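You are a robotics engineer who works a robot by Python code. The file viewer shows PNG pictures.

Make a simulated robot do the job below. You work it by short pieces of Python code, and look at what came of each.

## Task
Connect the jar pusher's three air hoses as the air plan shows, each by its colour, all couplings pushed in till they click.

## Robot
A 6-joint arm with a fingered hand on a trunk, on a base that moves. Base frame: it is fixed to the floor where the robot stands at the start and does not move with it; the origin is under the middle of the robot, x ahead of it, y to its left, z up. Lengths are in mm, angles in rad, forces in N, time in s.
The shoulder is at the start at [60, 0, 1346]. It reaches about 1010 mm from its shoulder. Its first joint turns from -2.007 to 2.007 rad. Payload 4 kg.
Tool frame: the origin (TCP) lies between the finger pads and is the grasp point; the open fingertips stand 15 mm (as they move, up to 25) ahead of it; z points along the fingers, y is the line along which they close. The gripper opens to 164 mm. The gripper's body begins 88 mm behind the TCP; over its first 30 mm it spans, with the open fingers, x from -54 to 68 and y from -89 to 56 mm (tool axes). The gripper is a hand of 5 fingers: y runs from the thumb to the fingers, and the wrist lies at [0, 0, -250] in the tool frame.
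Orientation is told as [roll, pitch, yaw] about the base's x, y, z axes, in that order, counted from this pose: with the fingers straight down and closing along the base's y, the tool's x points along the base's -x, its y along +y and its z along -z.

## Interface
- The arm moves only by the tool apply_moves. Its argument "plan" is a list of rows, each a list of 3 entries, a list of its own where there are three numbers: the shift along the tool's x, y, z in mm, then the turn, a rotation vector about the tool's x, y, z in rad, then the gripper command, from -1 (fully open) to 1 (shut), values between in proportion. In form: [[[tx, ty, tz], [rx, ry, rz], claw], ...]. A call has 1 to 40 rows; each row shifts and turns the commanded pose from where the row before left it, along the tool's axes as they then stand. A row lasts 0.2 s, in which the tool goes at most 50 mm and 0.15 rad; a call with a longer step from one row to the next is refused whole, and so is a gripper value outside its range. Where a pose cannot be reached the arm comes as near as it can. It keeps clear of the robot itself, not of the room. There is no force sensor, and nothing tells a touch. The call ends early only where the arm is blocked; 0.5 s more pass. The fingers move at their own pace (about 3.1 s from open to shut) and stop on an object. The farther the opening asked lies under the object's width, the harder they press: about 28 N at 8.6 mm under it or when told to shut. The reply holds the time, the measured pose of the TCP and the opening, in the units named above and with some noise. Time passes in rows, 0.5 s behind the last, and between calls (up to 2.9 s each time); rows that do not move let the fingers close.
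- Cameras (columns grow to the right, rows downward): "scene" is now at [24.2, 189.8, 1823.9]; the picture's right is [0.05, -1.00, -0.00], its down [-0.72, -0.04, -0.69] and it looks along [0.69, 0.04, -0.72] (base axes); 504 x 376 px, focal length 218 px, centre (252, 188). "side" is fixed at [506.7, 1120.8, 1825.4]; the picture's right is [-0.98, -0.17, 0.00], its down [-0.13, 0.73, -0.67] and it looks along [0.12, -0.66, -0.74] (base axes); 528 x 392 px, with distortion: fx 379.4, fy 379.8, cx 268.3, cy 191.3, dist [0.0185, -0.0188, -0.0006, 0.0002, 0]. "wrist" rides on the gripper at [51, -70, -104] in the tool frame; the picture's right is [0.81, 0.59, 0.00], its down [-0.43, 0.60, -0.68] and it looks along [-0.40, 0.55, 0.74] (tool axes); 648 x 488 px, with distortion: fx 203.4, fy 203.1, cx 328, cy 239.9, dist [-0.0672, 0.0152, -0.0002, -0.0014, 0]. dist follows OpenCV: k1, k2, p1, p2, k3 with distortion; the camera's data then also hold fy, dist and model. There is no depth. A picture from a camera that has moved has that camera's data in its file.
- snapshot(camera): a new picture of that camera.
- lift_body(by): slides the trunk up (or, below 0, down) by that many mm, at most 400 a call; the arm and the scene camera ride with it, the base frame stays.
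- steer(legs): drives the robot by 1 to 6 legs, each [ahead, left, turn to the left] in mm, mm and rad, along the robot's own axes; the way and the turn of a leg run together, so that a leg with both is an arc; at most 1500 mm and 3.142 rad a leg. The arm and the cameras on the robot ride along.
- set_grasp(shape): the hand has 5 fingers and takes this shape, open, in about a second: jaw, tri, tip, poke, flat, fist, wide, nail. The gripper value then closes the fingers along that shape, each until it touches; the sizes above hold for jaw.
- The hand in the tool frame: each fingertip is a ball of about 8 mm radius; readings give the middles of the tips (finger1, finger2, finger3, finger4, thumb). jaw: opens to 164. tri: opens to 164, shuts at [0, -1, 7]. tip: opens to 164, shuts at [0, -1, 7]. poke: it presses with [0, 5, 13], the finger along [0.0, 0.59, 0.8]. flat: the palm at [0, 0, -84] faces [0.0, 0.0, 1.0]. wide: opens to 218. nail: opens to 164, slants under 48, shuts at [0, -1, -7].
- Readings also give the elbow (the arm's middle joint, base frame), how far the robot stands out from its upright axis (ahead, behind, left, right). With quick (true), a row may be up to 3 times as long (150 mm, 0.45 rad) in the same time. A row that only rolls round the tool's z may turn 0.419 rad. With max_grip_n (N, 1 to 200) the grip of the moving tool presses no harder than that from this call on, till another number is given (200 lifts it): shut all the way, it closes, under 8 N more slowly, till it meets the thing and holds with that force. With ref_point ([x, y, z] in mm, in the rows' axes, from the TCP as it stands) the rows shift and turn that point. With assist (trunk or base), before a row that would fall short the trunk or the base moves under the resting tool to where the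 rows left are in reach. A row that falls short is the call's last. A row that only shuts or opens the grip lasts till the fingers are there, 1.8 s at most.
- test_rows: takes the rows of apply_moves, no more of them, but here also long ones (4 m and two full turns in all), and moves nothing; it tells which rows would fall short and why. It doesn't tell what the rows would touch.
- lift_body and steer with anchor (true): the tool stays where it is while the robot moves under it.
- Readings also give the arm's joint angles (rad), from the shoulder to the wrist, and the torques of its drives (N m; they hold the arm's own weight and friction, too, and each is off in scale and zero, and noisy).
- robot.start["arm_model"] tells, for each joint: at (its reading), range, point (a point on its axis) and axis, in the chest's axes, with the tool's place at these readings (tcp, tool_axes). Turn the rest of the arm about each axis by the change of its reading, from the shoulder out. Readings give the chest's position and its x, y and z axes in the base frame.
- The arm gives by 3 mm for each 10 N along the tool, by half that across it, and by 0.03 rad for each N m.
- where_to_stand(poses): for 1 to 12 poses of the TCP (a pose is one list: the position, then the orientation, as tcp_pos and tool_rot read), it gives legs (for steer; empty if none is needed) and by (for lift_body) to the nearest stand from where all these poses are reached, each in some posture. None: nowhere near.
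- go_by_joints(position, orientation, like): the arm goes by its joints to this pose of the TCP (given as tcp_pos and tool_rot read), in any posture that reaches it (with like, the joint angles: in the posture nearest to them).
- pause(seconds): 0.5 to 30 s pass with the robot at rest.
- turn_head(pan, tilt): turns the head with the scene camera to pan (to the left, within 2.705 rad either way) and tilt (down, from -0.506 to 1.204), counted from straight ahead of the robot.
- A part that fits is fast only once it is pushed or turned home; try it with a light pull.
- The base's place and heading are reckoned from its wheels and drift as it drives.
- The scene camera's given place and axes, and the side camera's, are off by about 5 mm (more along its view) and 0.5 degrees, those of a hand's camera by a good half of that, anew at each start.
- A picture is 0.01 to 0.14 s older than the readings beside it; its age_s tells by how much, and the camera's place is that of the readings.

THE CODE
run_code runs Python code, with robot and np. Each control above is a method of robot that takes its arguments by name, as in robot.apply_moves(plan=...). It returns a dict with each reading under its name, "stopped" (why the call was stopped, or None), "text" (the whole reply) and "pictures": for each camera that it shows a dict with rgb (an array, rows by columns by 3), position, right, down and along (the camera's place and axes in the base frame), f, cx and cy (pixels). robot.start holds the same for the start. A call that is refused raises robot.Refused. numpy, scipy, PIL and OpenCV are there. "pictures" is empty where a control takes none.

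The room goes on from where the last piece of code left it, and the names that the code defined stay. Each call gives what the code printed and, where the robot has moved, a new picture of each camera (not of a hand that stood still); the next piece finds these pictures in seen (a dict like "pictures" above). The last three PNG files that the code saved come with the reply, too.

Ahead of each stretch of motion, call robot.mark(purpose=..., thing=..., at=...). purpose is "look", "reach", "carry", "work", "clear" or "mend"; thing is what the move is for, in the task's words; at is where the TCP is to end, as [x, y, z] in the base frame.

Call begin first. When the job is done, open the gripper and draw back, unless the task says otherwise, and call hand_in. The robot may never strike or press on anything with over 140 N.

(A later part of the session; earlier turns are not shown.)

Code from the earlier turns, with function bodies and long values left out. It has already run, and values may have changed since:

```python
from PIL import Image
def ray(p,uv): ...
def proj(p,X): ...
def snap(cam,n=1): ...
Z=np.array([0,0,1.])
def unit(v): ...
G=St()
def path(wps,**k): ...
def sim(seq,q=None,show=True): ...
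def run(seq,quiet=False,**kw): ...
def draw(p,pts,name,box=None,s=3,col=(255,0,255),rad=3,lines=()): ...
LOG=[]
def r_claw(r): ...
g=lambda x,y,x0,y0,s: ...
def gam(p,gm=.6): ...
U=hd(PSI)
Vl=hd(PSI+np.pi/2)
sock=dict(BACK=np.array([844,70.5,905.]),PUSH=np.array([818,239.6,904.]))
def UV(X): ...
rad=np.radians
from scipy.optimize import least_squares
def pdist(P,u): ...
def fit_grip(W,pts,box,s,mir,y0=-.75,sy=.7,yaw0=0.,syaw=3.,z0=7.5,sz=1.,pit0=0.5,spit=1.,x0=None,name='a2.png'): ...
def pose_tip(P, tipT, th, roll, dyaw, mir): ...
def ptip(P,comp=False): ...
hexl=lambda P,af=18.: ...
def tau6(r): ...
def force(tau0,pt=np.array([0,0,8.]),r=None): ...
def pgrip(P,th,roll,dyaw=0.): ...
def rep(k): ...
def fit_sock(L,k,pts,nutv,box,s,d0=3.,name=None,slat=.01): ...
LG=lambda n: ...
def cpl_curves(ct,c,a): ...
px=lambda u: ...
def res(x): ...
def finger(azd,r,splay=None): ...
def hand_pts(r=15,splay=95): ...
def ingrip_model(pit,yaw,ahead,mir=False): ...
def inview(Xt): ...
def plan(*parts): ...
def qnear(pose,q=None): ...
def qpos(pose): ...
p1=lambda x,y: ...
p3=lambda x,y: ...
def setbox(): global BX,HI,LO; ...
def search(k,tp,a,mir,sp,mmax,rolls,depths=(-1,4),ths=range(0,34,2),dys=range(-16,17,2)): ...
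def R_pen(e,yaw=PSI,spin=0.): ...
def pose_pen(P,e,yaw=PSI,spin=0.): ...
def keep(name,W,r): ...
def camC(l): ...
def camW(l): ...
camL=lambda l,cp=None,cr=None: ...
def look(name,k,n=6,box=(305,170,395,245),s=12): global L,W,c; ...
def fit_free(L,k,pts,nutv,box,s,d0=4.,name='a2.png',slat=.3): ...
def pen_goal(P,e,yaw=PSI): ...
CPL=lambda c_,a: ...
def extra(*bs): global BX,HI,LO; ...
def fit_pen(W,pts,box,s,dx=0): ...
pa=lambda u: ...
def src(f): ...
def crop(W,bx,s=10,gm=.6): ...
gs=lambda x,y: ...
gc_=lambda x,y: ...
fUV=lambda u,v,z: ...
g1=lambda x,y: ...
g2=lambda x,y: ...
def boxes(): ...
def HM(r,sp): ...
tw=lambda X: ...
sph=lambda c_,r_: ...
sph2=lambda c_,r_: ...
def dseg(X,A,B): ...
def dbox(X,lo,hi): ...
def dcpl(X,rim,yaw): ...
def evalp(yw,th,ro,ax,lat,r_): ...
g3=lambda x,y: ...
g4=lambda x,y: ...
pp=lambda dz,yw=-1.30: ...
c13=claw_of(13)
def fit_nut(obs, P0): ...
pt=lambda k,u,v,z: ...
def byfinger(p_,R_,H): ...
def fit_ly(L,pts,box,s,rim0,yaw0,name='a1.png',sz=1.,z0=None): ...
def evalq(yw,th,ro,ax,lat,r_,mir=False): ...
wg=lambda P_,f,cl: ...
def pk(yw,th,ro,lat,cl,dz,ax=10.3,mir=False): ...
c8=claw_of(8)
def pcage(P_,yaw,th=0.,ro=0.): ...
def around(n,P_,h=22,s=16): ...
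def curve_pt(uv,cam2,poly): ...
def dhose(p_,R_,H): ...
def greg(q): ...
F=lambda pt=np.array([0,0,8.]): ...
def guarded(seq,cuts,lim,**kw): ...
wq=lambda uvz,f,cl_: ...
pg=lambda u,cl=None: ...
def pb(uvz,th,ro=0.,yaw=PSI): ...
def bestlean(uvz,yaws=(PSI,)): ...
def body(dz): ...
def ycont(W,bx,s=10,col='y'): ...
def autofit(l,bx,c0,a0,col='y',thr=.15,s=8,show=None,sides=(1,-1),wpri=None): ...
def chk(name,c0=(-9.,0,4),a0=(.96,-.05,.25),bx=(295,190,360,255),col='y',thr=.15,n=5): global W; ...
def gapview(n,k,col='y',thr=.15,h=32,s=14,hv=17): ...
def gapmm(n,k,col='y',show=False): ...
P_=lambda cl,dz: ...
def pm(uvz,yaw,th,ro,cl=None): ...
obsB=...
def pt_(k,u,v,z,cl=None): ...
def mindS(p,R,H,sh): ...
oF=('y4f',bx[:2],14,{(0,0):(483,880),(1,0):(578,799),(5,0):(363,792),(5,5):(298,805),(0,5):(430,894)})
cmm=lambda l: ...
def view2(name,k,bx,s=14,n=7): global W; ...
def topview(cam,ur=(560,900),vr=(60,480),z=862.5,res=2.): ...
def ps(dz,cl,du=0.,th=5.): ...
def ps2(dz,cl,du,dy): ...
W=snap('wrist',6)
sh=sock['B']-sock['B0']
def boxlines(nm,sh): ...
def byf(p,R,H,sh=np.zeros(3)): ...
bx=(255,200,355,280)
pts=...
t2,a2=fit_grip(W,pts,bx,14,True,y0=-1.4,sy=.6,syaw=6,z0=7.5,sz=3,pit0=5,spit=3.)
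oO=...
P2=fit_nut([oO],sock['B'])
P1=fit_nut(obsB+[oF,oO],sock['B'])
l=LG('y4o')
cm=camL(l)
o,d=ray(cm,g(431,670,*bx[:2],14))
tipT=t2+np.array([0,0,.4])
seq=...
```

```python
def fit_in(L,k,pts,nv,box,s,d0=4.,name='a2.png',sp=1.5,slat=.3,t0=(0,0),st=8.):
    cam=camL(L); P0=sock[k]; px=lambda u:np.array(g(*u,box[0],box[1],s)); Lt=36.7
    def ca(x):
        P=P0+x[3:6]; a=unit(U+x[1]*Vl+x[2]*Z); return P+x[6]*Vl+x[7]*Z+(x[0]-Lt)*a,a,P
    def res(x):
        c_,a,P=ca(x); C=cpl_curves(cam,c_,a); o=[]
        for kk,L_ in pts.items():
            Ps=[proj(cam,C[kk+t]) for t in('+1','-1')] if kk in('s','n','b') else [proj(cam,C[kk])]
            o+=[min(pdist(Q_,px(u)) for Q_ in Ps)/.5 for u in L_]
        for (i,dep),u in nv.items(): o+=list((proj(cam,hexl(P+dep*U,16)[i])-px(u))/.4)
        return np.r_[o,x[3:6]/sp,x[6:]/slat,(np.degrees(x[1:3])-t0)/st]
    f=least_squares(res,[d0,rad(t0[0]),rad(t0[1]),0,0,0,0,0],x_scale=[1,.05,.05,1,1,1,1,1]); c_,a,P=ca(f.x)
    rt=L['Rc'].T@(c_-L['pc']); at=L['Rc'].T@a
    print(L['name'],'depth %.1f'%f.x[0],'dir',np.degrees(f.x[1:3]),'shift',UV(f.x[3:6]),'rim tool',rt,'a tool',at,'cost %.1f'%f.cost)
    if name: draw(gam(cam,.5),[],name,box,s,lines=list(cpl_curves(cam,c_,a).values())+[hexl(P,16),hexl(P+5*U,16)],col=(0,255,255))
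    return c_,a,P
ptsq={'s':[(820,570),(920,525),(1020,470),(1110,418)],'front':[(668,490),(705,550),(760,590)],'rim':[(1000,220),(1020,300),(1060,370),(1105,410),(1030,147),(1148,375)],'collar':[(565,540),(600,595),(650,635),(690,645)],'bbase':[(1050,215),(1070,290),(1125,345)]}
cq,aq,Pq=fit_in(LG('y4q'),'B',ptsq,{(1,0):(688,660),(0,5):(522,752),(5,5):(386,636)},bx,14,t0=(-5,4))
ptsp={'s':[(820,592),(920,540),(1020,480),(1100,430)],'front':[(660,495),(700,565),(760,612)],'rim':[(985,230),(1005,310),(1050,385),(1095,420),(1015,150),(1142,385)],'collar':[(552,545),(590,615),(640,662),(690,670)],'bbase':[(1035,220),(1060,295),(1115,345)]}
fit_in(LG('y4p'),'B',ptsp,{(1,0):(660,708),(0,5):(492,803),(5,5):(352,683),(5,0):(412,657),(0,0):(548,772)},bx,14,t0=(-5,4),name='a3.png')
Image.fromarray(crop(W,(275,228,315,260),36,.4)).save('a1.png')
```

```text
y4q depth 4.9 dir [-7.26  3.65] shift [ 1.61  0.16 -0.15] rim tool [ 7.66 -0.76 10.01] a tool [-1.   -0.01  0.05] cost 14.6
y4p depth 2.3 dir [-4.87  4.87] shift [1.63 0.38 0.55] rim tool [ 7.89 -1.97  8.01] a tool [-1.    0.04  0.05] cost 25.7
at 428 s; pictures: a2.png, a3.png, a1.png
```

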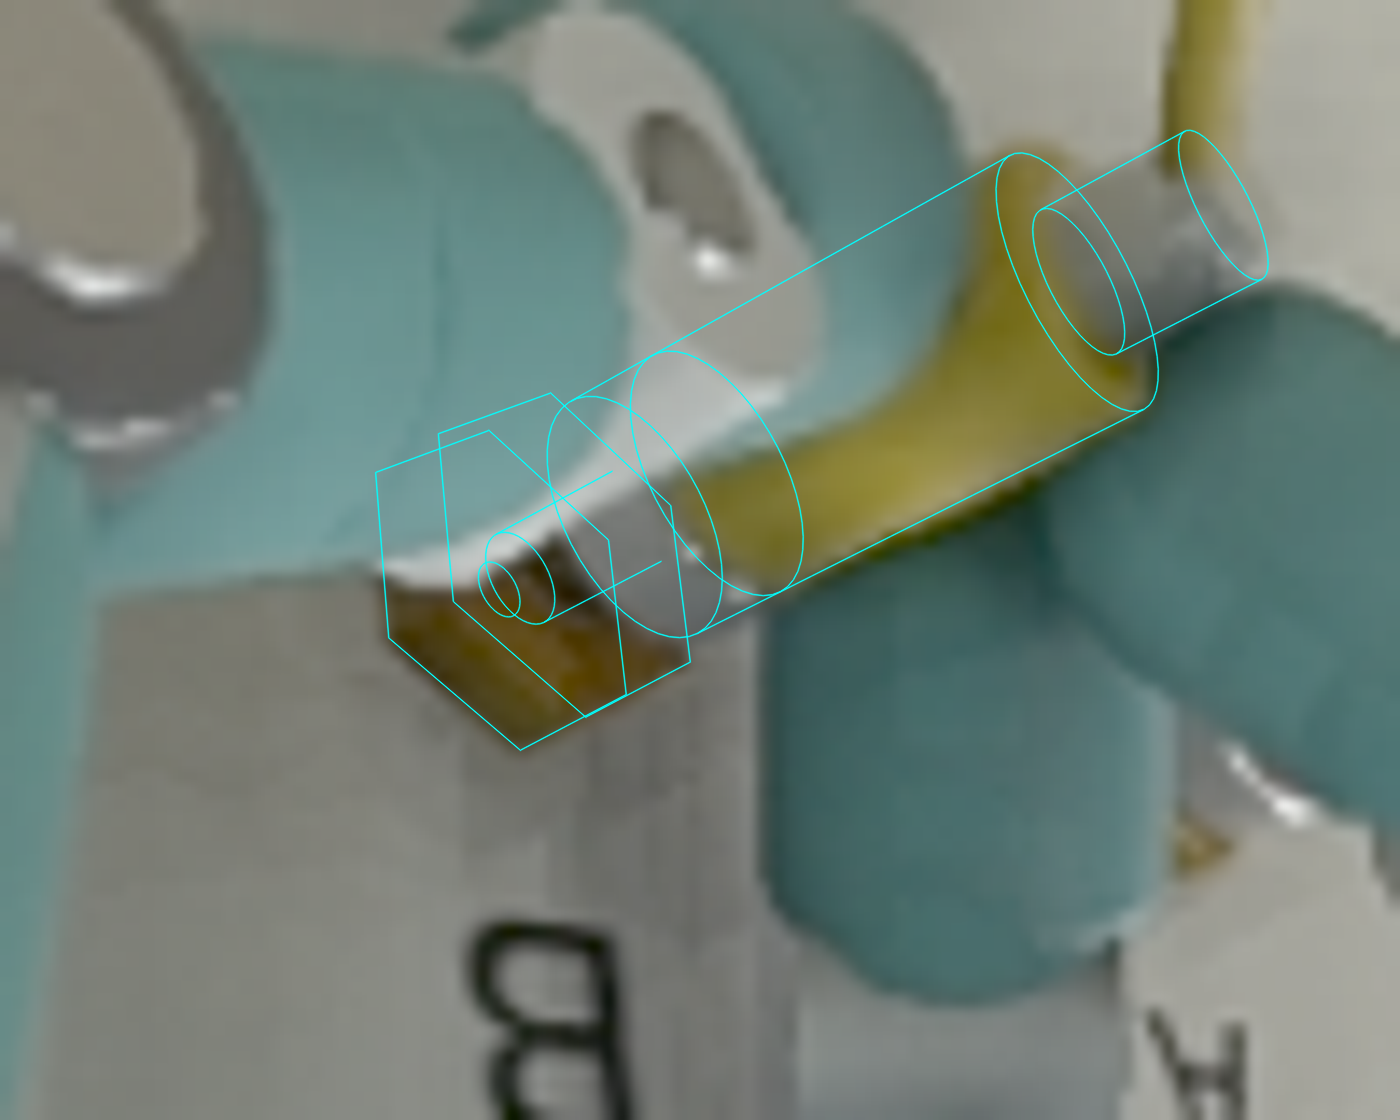

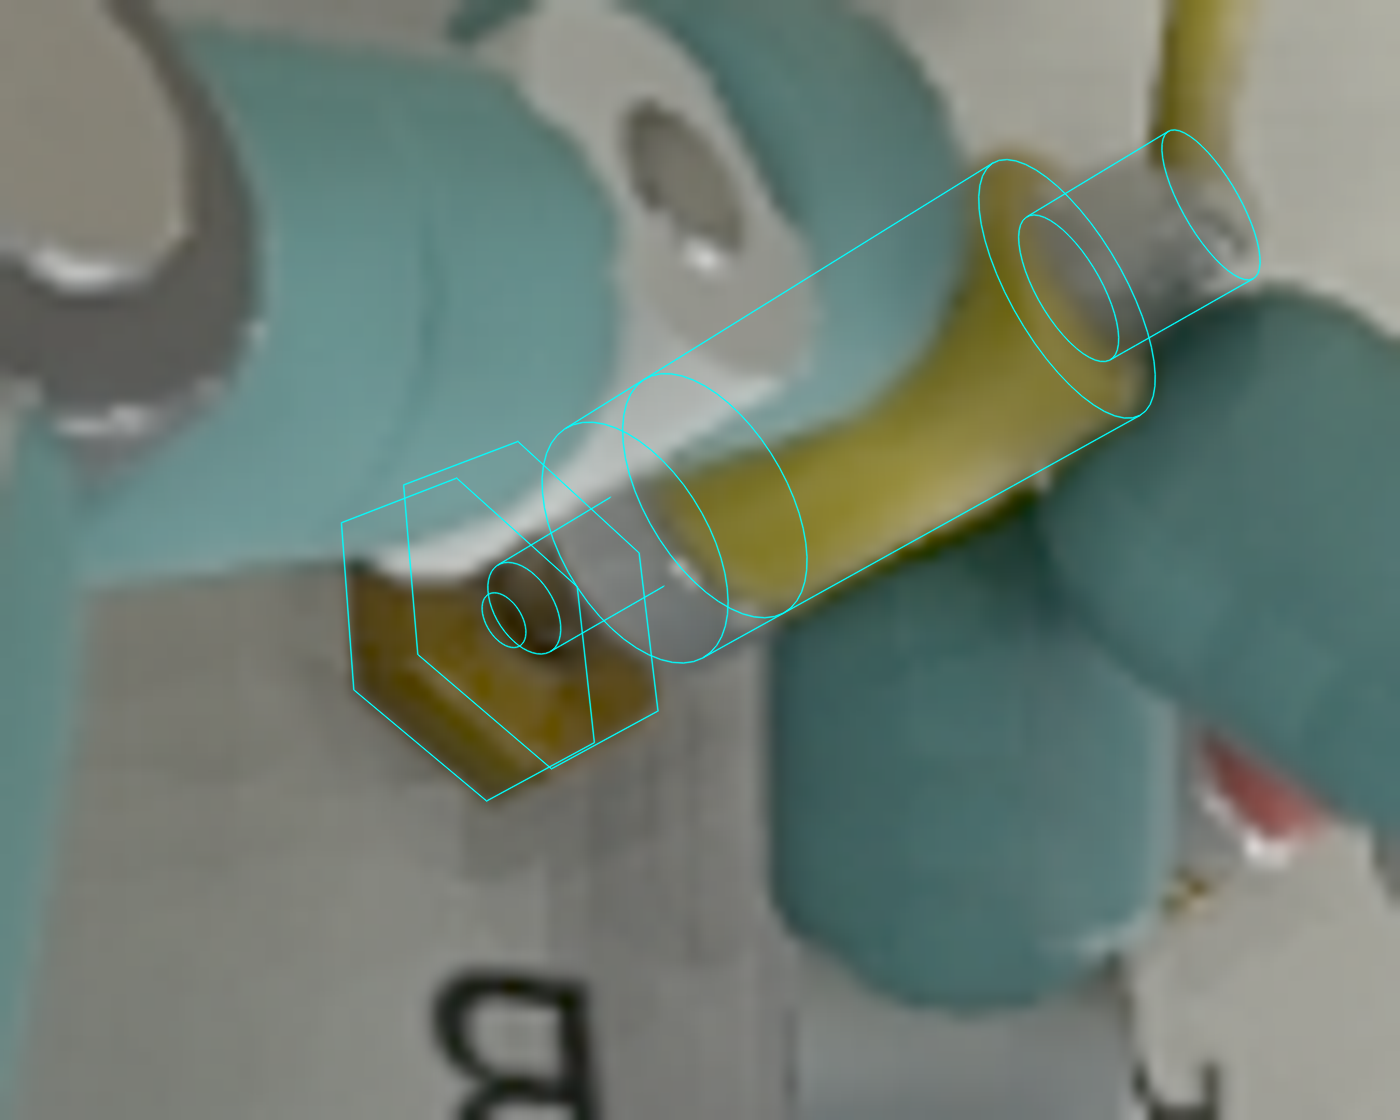

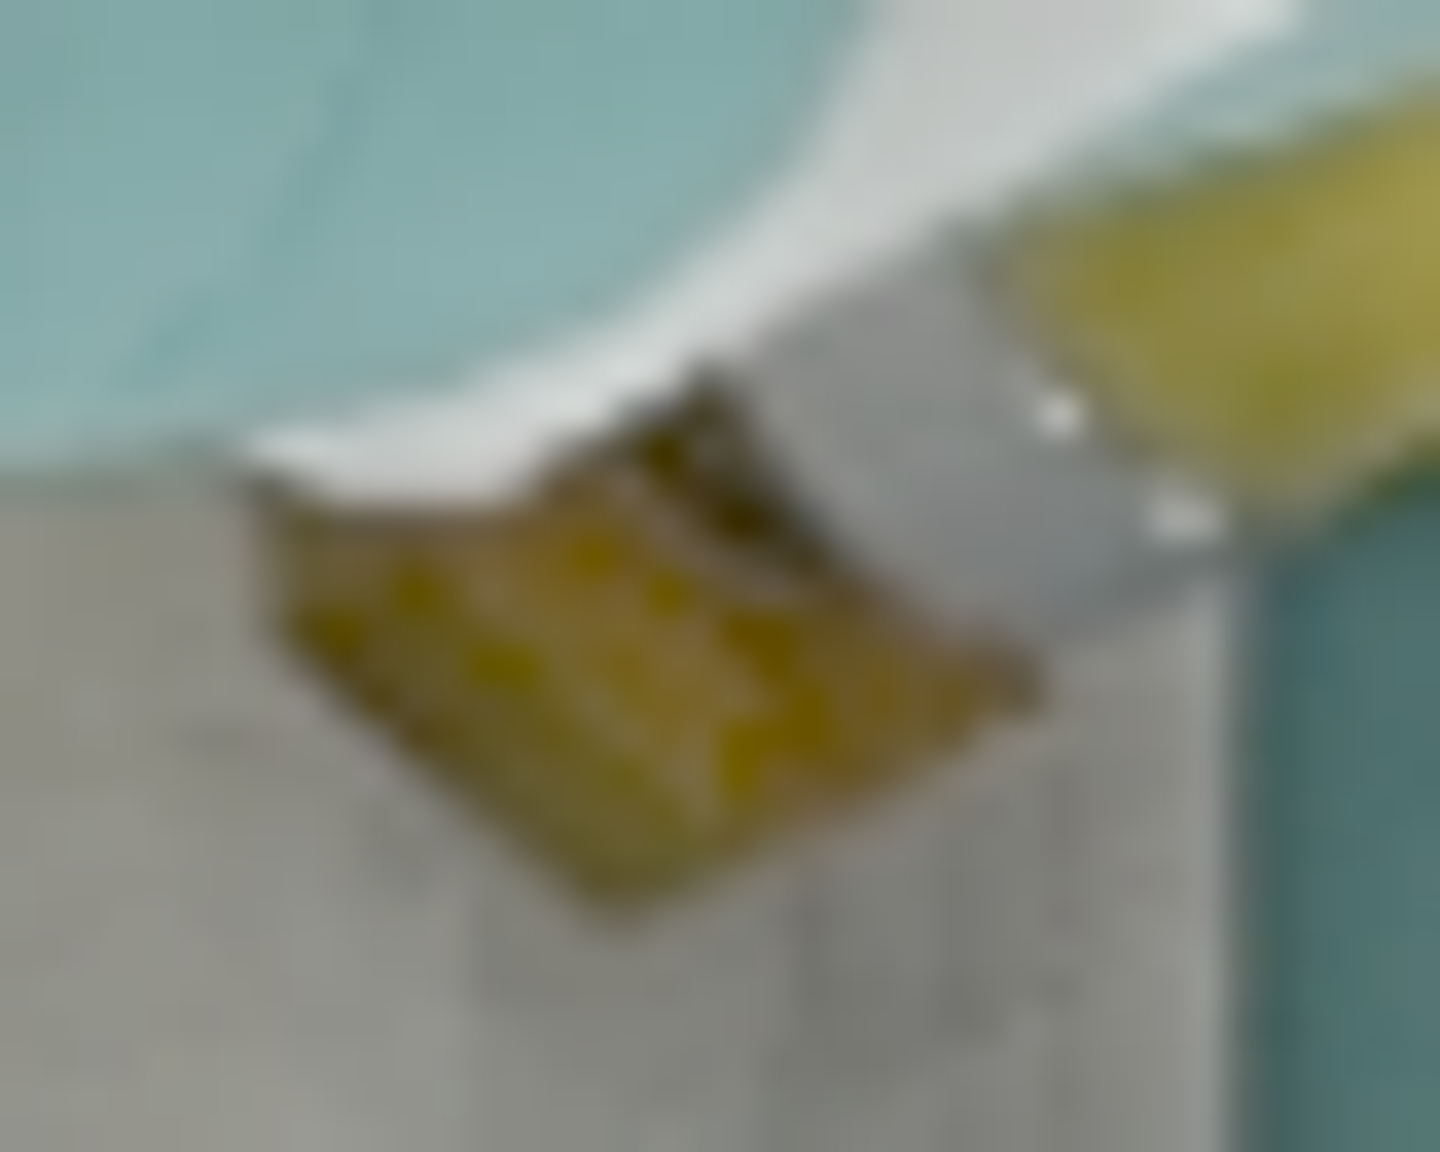

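```python
c20=r_claw(20.5)
robot.mark(purpose='mend',thing='yellow coupling in valve port B, deeper grip',at=pt_('B',3,0,0)[0].tolist())
run([pt_('B',5.2,-1,1.2),pt_('B',4.2,-.8,1,c20),pt_('B',3.2,-.5,.5,c20),pt_('B',2.6,-.3,0,c20)],max_grip_n=14)
view2('y4r','B',bx)
```

```text
t 429.2 p [760.  422.9 911.4] err [1.4 1.7 3.8] rot err mrad [-1.6 -2.3 -2.8] open 24.1
 tips [[90.5, -28.4, 3.6], [8.5, 11.8, 4.3], [-7.8, 11.7, 5.4], [-91.4, -28.6, 3.9], [0.1, -16.0, 4.4]]
 q [-0.353, 0.524, 0.0, 2.136, 1.042, 0.435, -2.215] tau [0.01, -18.45, 0.94, -4.23, 0.23, 0.31, -0.22]
F [-0.78  1.16 -1.55] tip cmd [ 2.6 -0.3  0. ]
at 429 s; pictures: scene, wrist, side, a1.png, a2.png
```

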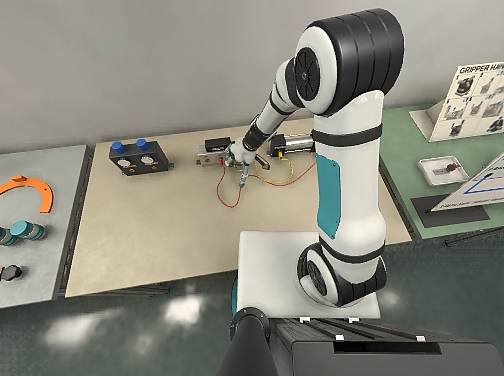

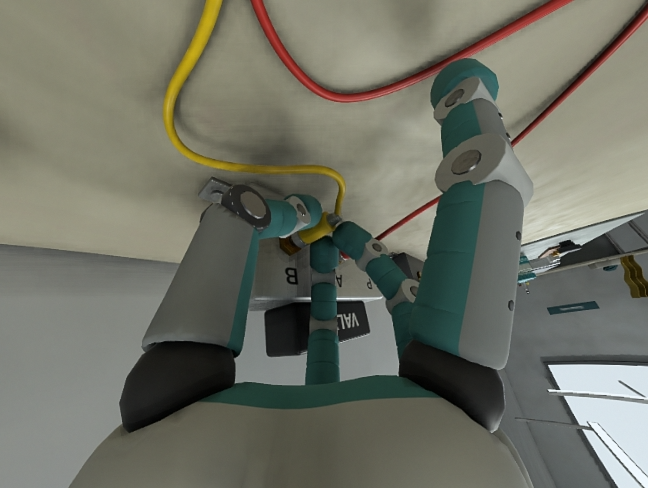

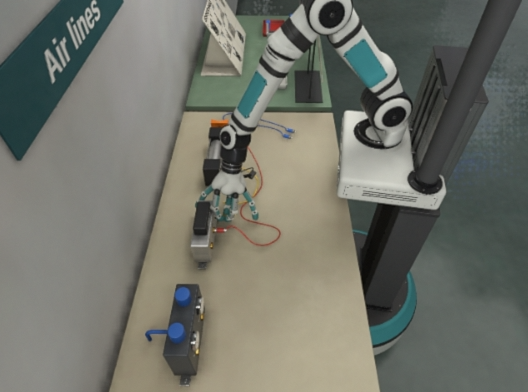

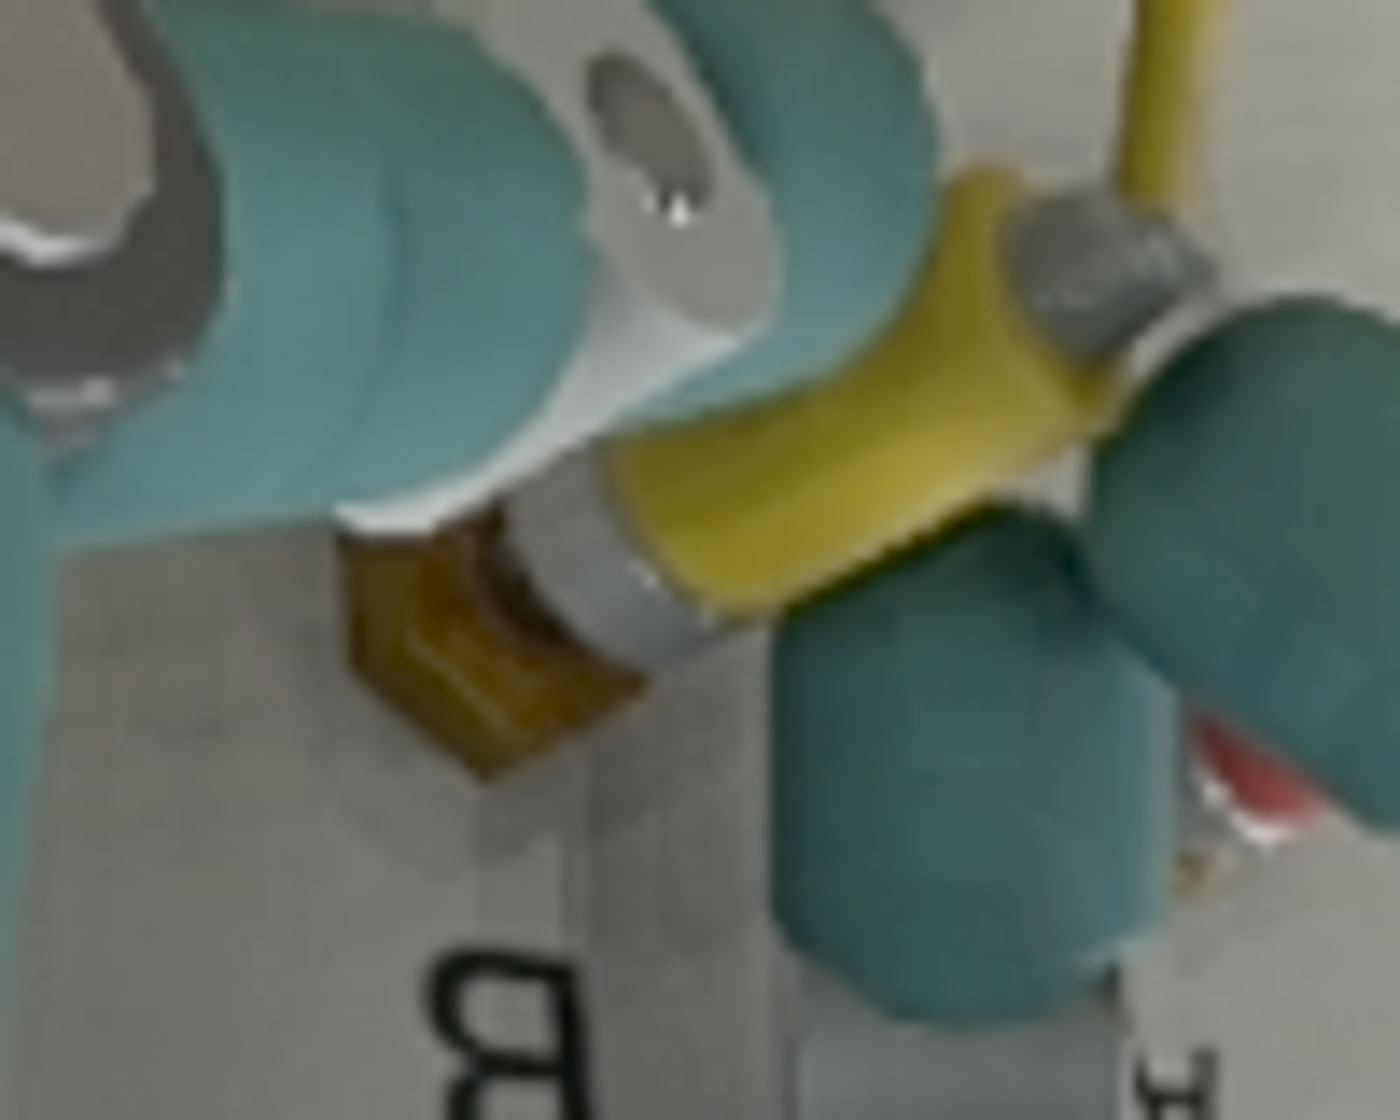

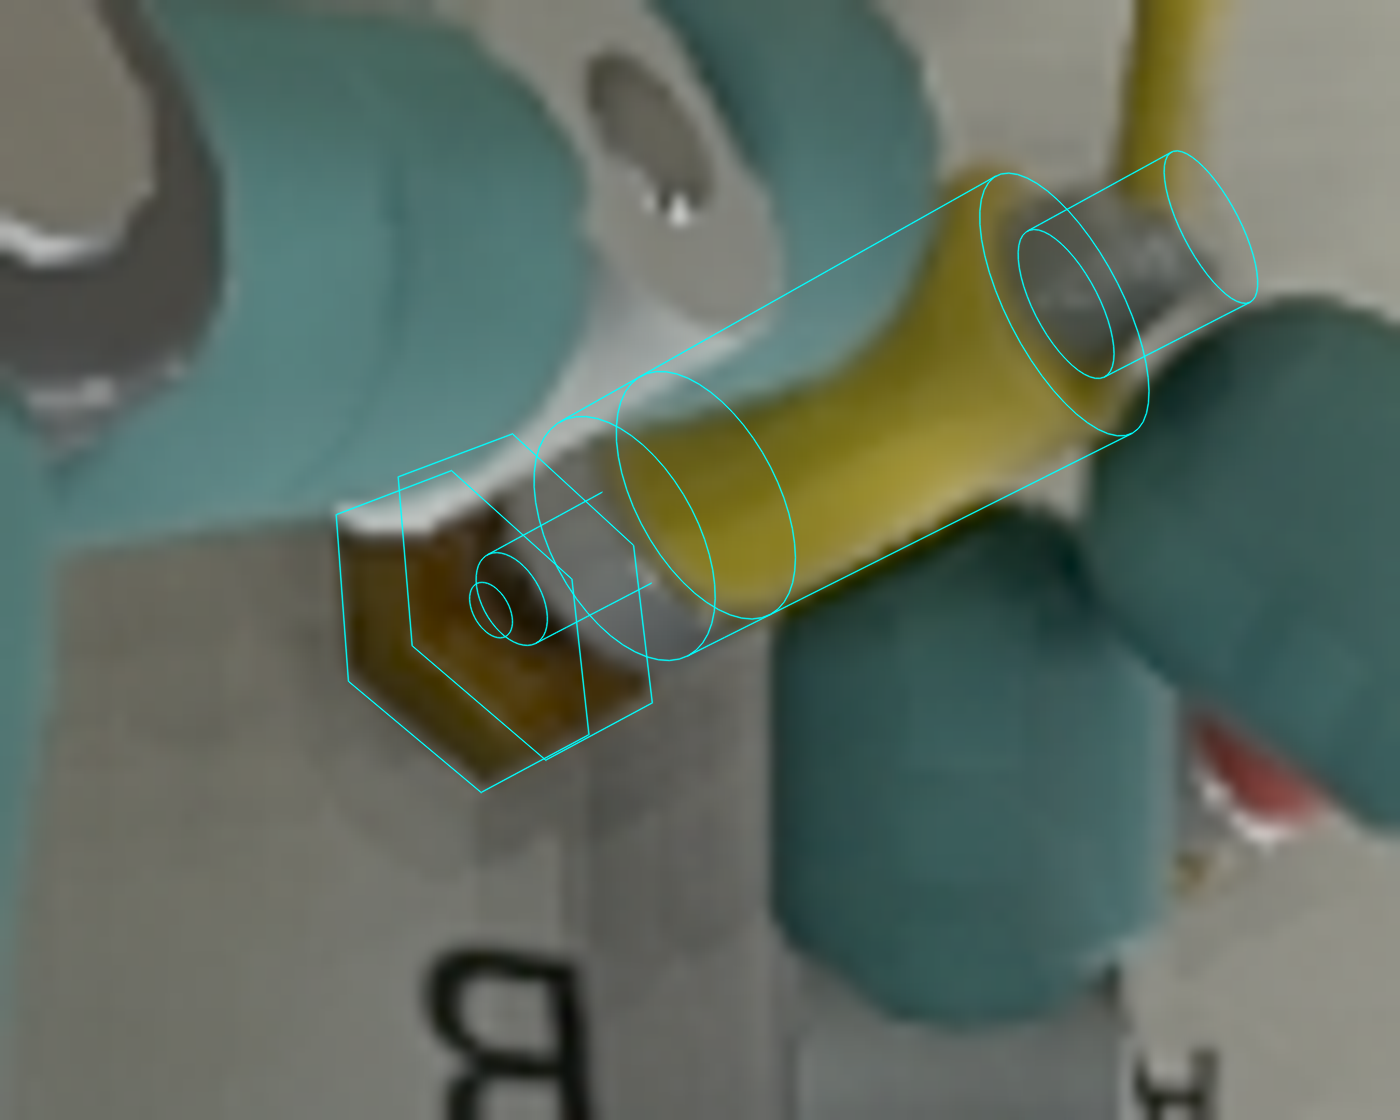

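```python
ptsr={'s':[(800,598),(900,542),(1000,483),(1070,440),(950,185)],'front':[(610,450),(630,520),(675,582),(730,614)],'rim':[(955,240),(975,320),(1015,385),(1060,425),(985,160),(1112,395)],'collar':[(502,505),(520,570),(570,635),(635,668)],'bbase':[(1003,235),(1025,310),(1085,365)]}
cr,ar,Pr=fit_in(LG('y4r'),'B',ptsr,{(1,0):(648,686),(0,5):(484,781),(5,5):(350,667),(5,0):(410,638)},bx,14,t0=(-5,4))
print(UV(cr)-UV(Pr))
def gpose(rimW,rimT,th,ro,dy,mir=True):
    R=pose_tip(rimW,np.zeros(3),rad(th),rad(ro),rad(dy),mir)[1]; return rimW-R@np.array(rimT,float),R
H24=HM(23.5,118); H13=HM(13,94); H17=HM(17,118)
rimA=Pr+(4.5-36.7)*U
for th,ro,dy in [(12,-30,0),(13,-30,0),(14,-26,0),(14,-30,1),(13,-36,0),(13,-24,0),(15,-24,0)]:
    a=byf(*gpose(cr,(7.3,-.9,3.5),th,ro,dy),H24,sh); b=byf(*gpose(cr,(7.3,-.9,3.5),th,ro,dy),H13,sh); c=byf(*gpose(rimA,(7.3,-.9,3.5),th,ro,dy),H13,sh); e=byf(*gpose(rimA+7.5*U,(7.3,-.9,3.5),th,ro,dy),H13,sh)
    print(th,ro,dy,' | '.join(' '.join('%s %.1f'%(f,x[f]) for f in ('f1','f3','f4')) for x in (a,b,c,e)))
print('now opened',byf(G.pc,G.Rc,H24,sh))
```

```text
y4r depth 4.3 dir [-6.53  4.21] shift [-0.26 -0.15 -0.51] rim tool [ 5.92 -1.58  8.91] a tool [-1.    0.    0.04] cost 20.7
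[-32.06   3.68  -2.27]
12 -30 0 f1 4.6 f3 3.0 f4 14.2 | f1 -0.8 f3 7.0 f4 -1.6 | f1 1.5 f3 7.5 f4 1.2 | f1 1.5 f3 0.2 f4 5.9
13 -30 0 f1 3.0 f3 3.6 f4 14.8 | f1 -2.0 f3 7.7 f4 -1.3 | f1 0.2 f3 8.2 f4 1.5 | f1 0.2 f3 0.8 f4 6.2
14 -26 0 f1 3.2 f3 4.1 f4 12.8 | f1 -2.2 f3 8.2 f4 -1.6 | f1 0.1 f3 8.7 f4 1.5 | f1 0.1 f3 1.3 f4 5.5
14 -30 1 f1 2.2 f3 3.7 f4 16.9 | f1 -2.6 f3 7.8 f4 -0.1 | f1 -0.3 f3 8.3 f4 2.8 | f1 -0.3 f3 0.9 f4 7.2
13 -36 0 f1 0.4 f3 3.9 f4 18.2 | f1 -3.4 f3 7.7 f4 -0.8 | f1 -1.1 f3 8.3 f4 1.8 | f1 -1.1 f3 0.8 f4 7.0
13 -24 0 f1 5.8 f3 3.4 f4 10.7 | f1 -0.3 f3 7.5 f4 -2.3 | f1 1.9 f3 7.9 f4 0.8 | f1 1.9 f3 0.6 f4 4.6
15 -24 0 f1 2.5 f3 4.6 f4 11.9 | f1 -2.9 f3 8.8 f4 -1.7 | f1 -0.6 f3 9.3 f4 1.5 | f1 -0.6 f3 1.9 f4 5.1
now opened {'f1': np.float64(20.631279425083562), 'f2': np.float64(18.820511326296156), 'f3': np.float64(1.2234029169197864), 'f4': np.float64(16.32726602897185), 'th': np.float64(23.46242284159223)}
at 429 s; pictures: a2.png
```

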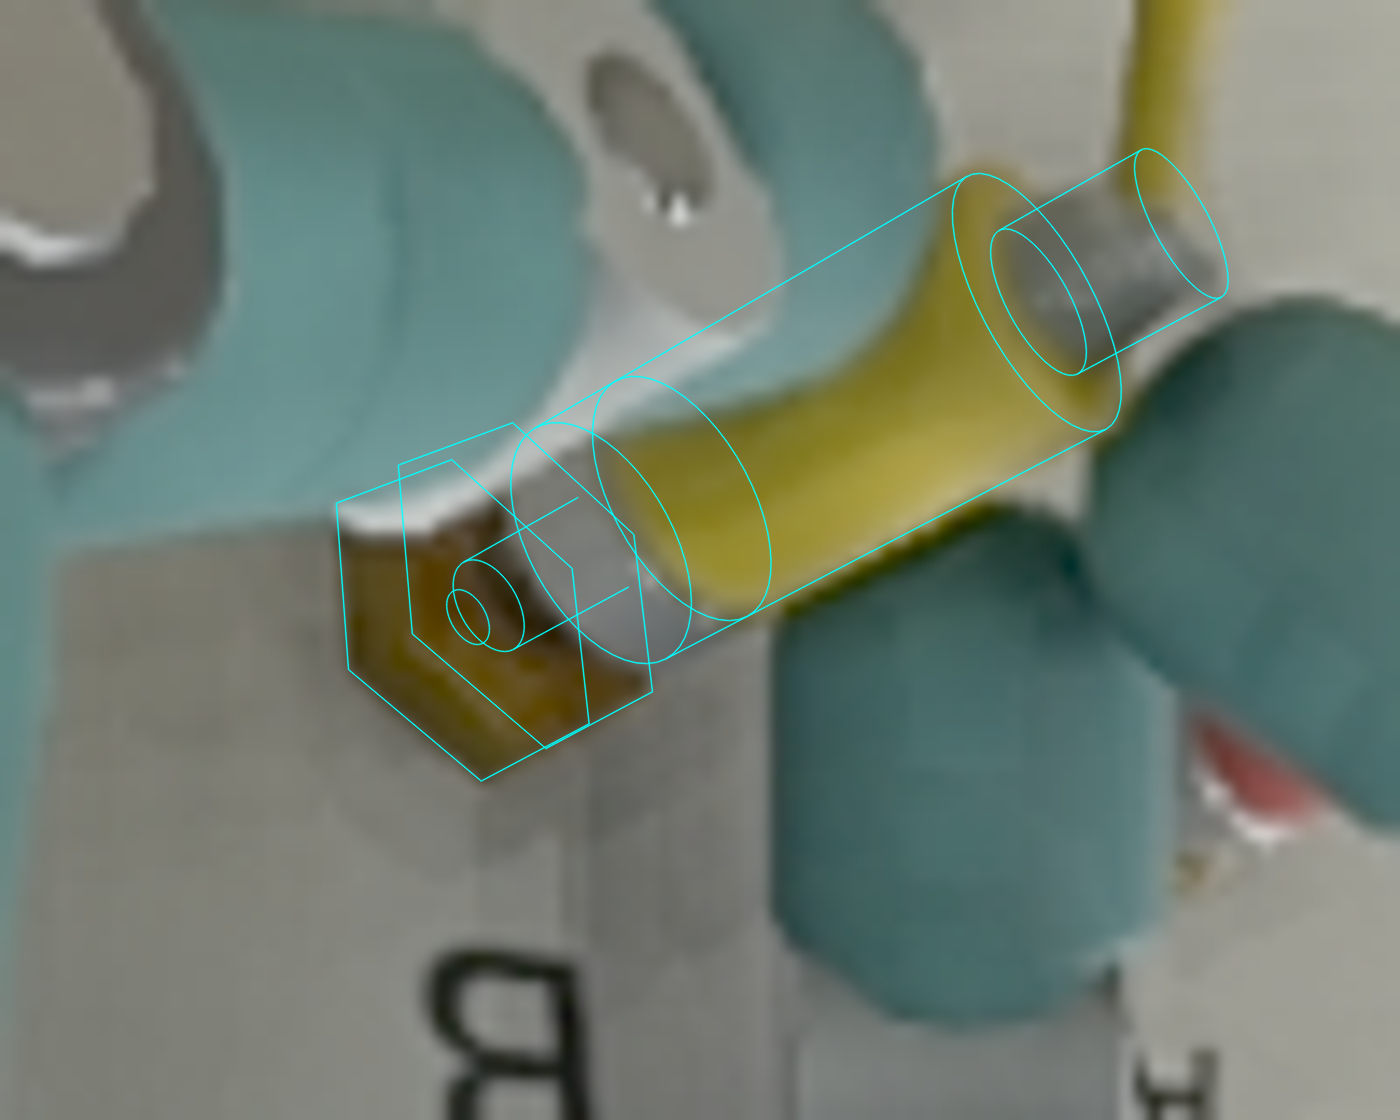

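```python
sock['B']=Pr.copy()
pG,RG=gpose(rimA,(7.6,-.9,3.5),13,-28,.5); zt=RG[:,2]; yt=RG[:,1]
c24=r_claw(24)
s0=[(G.pc-.5*U,G.Rc,c24),(G.pc-1*U,G.Rc,c24)]
seq=plan(lambda:s0,lambda:path([(pG+3.0*zt+.8*yt,RG,c24)],v=3,w=.04,ramp=1))
seq[-1]=(seq[-1][0],seq[-1][1],r_claw(21)); sim(seq)
print([{k:round(v,1) for k,v in byf(p,R,H24,sh).items() if v<6} for p,R,c in seq])
print([np.round(R.T@(cr-p),1).tolist() for p,R,c in seq])
run(seq,max_grip_n=12)
W=snap('wrist',1); W=snap('wrist',7); keep('y4s',W,G.r); print(F()); Image.fromarray(crop(W,bx,14,.6)).save('a1.png')
l=LOG[-1]; draw(gam(camL(l),.6),[],'a2.png',bx,14,lines=[hexl(sock['B'],16),hexl(sock['B']+5*U,16)]+list(cpl_curves(camL(l),cr,ar).values()),col=(0,255,255))
```

```text
rows 6 end q [-0.32  0.54  2.18  1.39  0.44 -2.65] min margins [1.6  0.84 0.38 1.47 0.98 0.35] max step [0.01 0.01 0.01 0.11 0.   0.14]
[{'f3': np.float64(1.7)}, {'f3': np.float64(2.2)}, {'f3': np.float64(2.2)}, {'f3': np.float64(2.3)}, {'f3': np.float64(2.4)}, {'f1': np.float64(4.4), 'f3': np.float64(2.4)}]
[[5.4, -1.5, 9.0], [4.9, -1.5, 9.1], [5.6, -1.2, 8.3], [6.7, -0.6, 6.6], [7.8, 0.1, 5.0], [8.3, 0.5, 4.2]]
t 431.1 p [761.  422.4 906.3] err [-0.2  1.1  3.1] rot err mrad [-4.  -0.4 -0. ] open 26.7
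 tips [[107.3, -35.8, -6.3], [8.7, 13.2, 3.6], [-9.5, 12.4, 4.0], [-106.8, -34.3, -5.9], [-0.2, -14.4, 3.0]]
 q [-0.328, 0.534, 0.0, 2.185, 1.382, 0.431, -2.628] tau [0.57, -19.04, 0.9, -4.45, 0.2, 0.23, -0.15]
[-0.17 -0.01 -0.35]
at 431 s; pictures: scene, wrist, side, a1.png, a2.png
```

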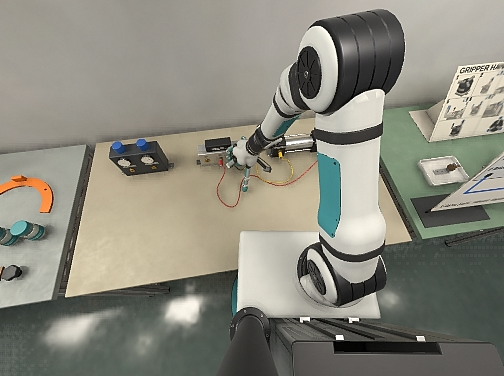

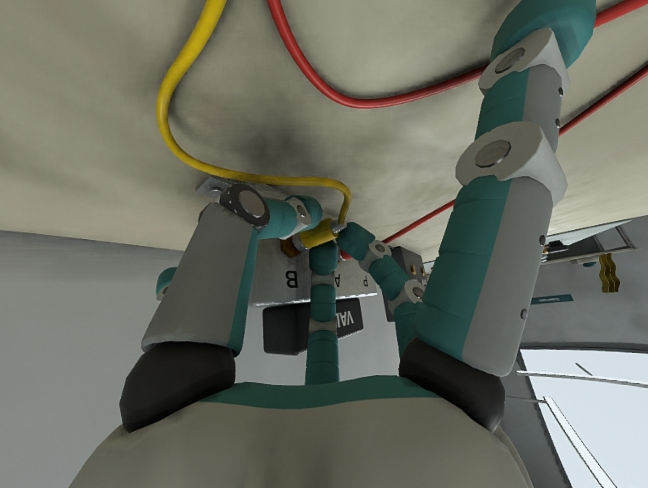

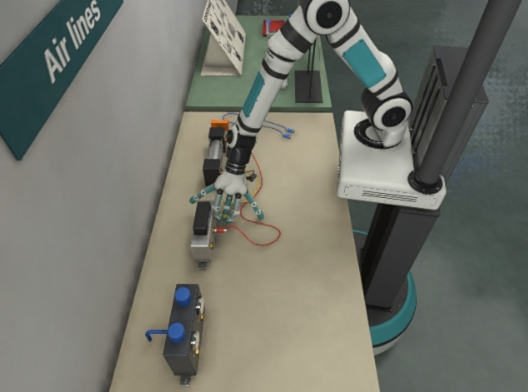

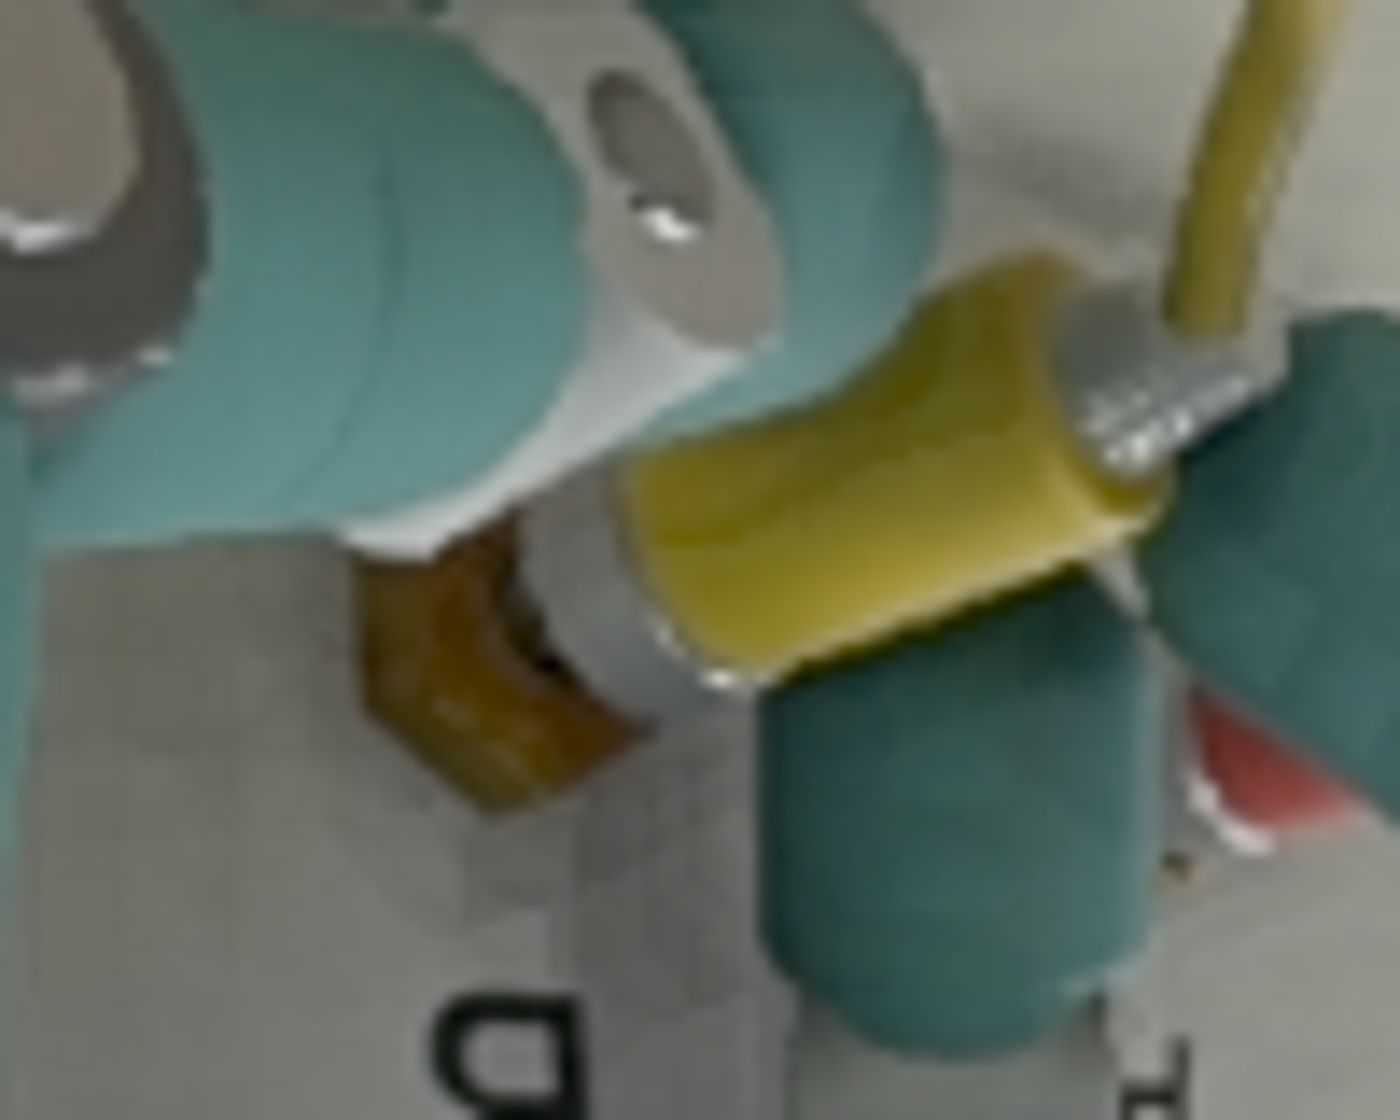

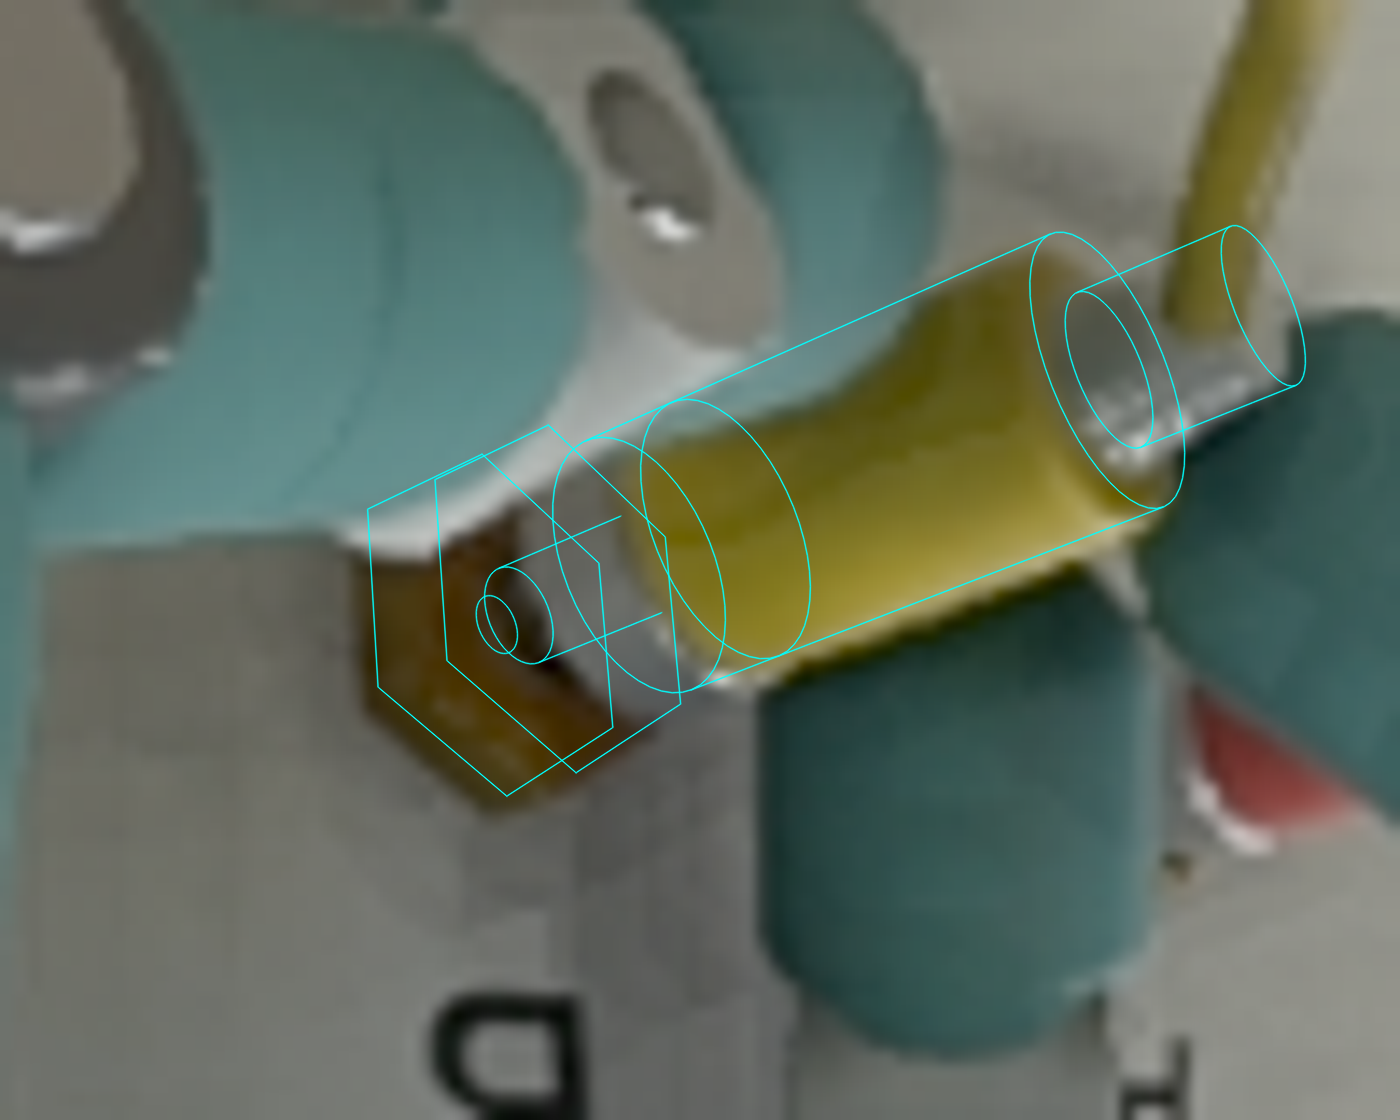

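```python
ptss={'s':[(800,668),(900,627),(1000,587),(1100,548),(930,295),(990,265)],'front':[(622,470),(628,540),(660,620),(715,675)],'rim':[(1015,300),(1022,380),(1055,465),(1105,522),(1050,247),(1172,490)],'collar':[(518,530),(530,600),(575,675),(640,720)],'bbase':[(1052,350),(1075,425),(1125,478)]}
cs,as_,Ps_=fit_in(LG('y4s'),'B',ptss,{(1,0):(655,733),(0,5):(495,817),(5,5):(366,705),(0,0):(560,797)},bx,14,t0=(-5,4))
print(UV(cs)-UV(Ps_), G.Rc.T@(Ps_-32.3*U-G.pc))
```

```text
y4s depth 4.7 dir [-6.79  4.22] shift [-0.49 -1.68  1.54] rim tool [ 7.89 -0.34  2.  ] a tool [-0.99 -0.06  0.11] cost 11.4
[-31.64   3.61  -2.24] [ 7.69 -2.47 -1.72]
at 431 s; pictures: a2.png
```

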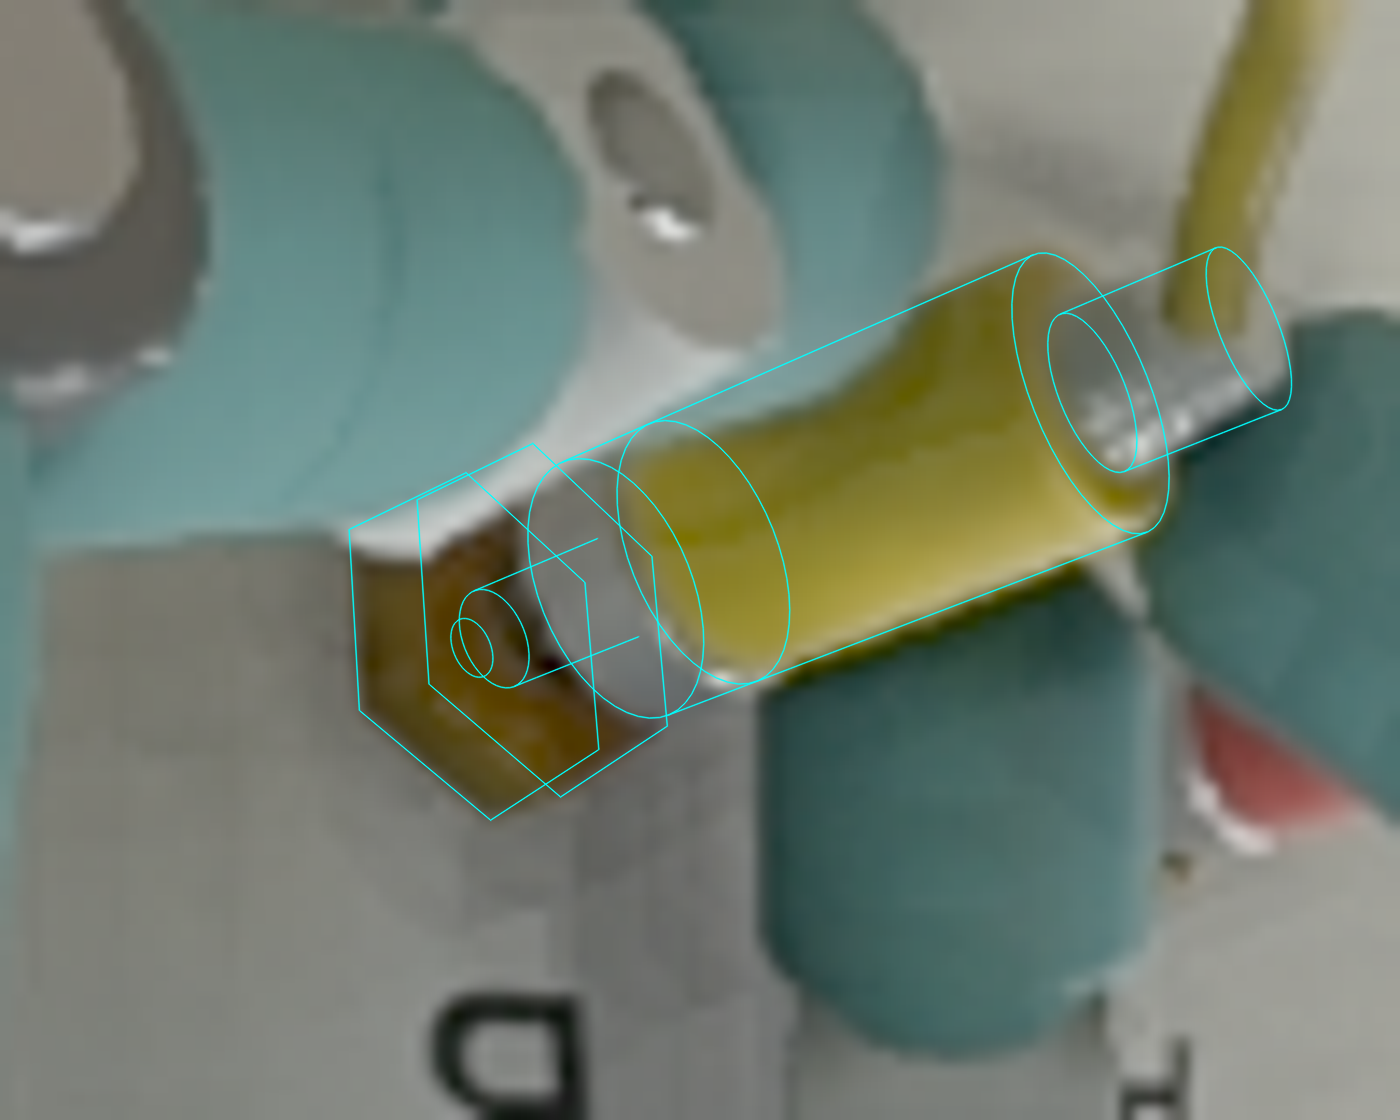

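```python
p0=G.pc.copy()
P_=lambda du,dy,dz,cl:(p0+du*U+dy*yt+dz*zt,RG,cl)
run([P_(0,0,-.6,c13),P_(0,-.2,-.8,c8),P_(.3,-.5,-1.2,c8),P_(1,-1,-2.4,c8),P_(1.8,-1.5,-3.7,c8),P_(2.5,-1.8,-4.6,c8)],max_grip_n=14)
W=snap('wrist',1); W=snap('wrist',7); keep('y4t',W,G.r); print(F()); Image.fromarray(crop(W,bx,14,.6)).save('a1.png')
```

```text
t 433.8 p [763.4 419.3 908.8] err [0.1 1.4 2.5] rot err mrad [-3.1  1.6  2.2] open 21.0
 tips [[89.8, -29.8, 5.5], [7.6, 9.5, 4.3], [-7.2, 12.4, 5.5], [-94.5, -31.8, 2.1], [0.5, -12.7, 4.3]]
 q [-0.318, 0.529, 0.0, 2.183, 1.351, 0.44, -2.608] tau [2.63, -20.24, 1.25, -6.72, 0.42, -0.6, -0.17]
[ 3.01 -2.71  1.2 ]
at 434 s; pictures: scene, wrist, side, a1.png
```

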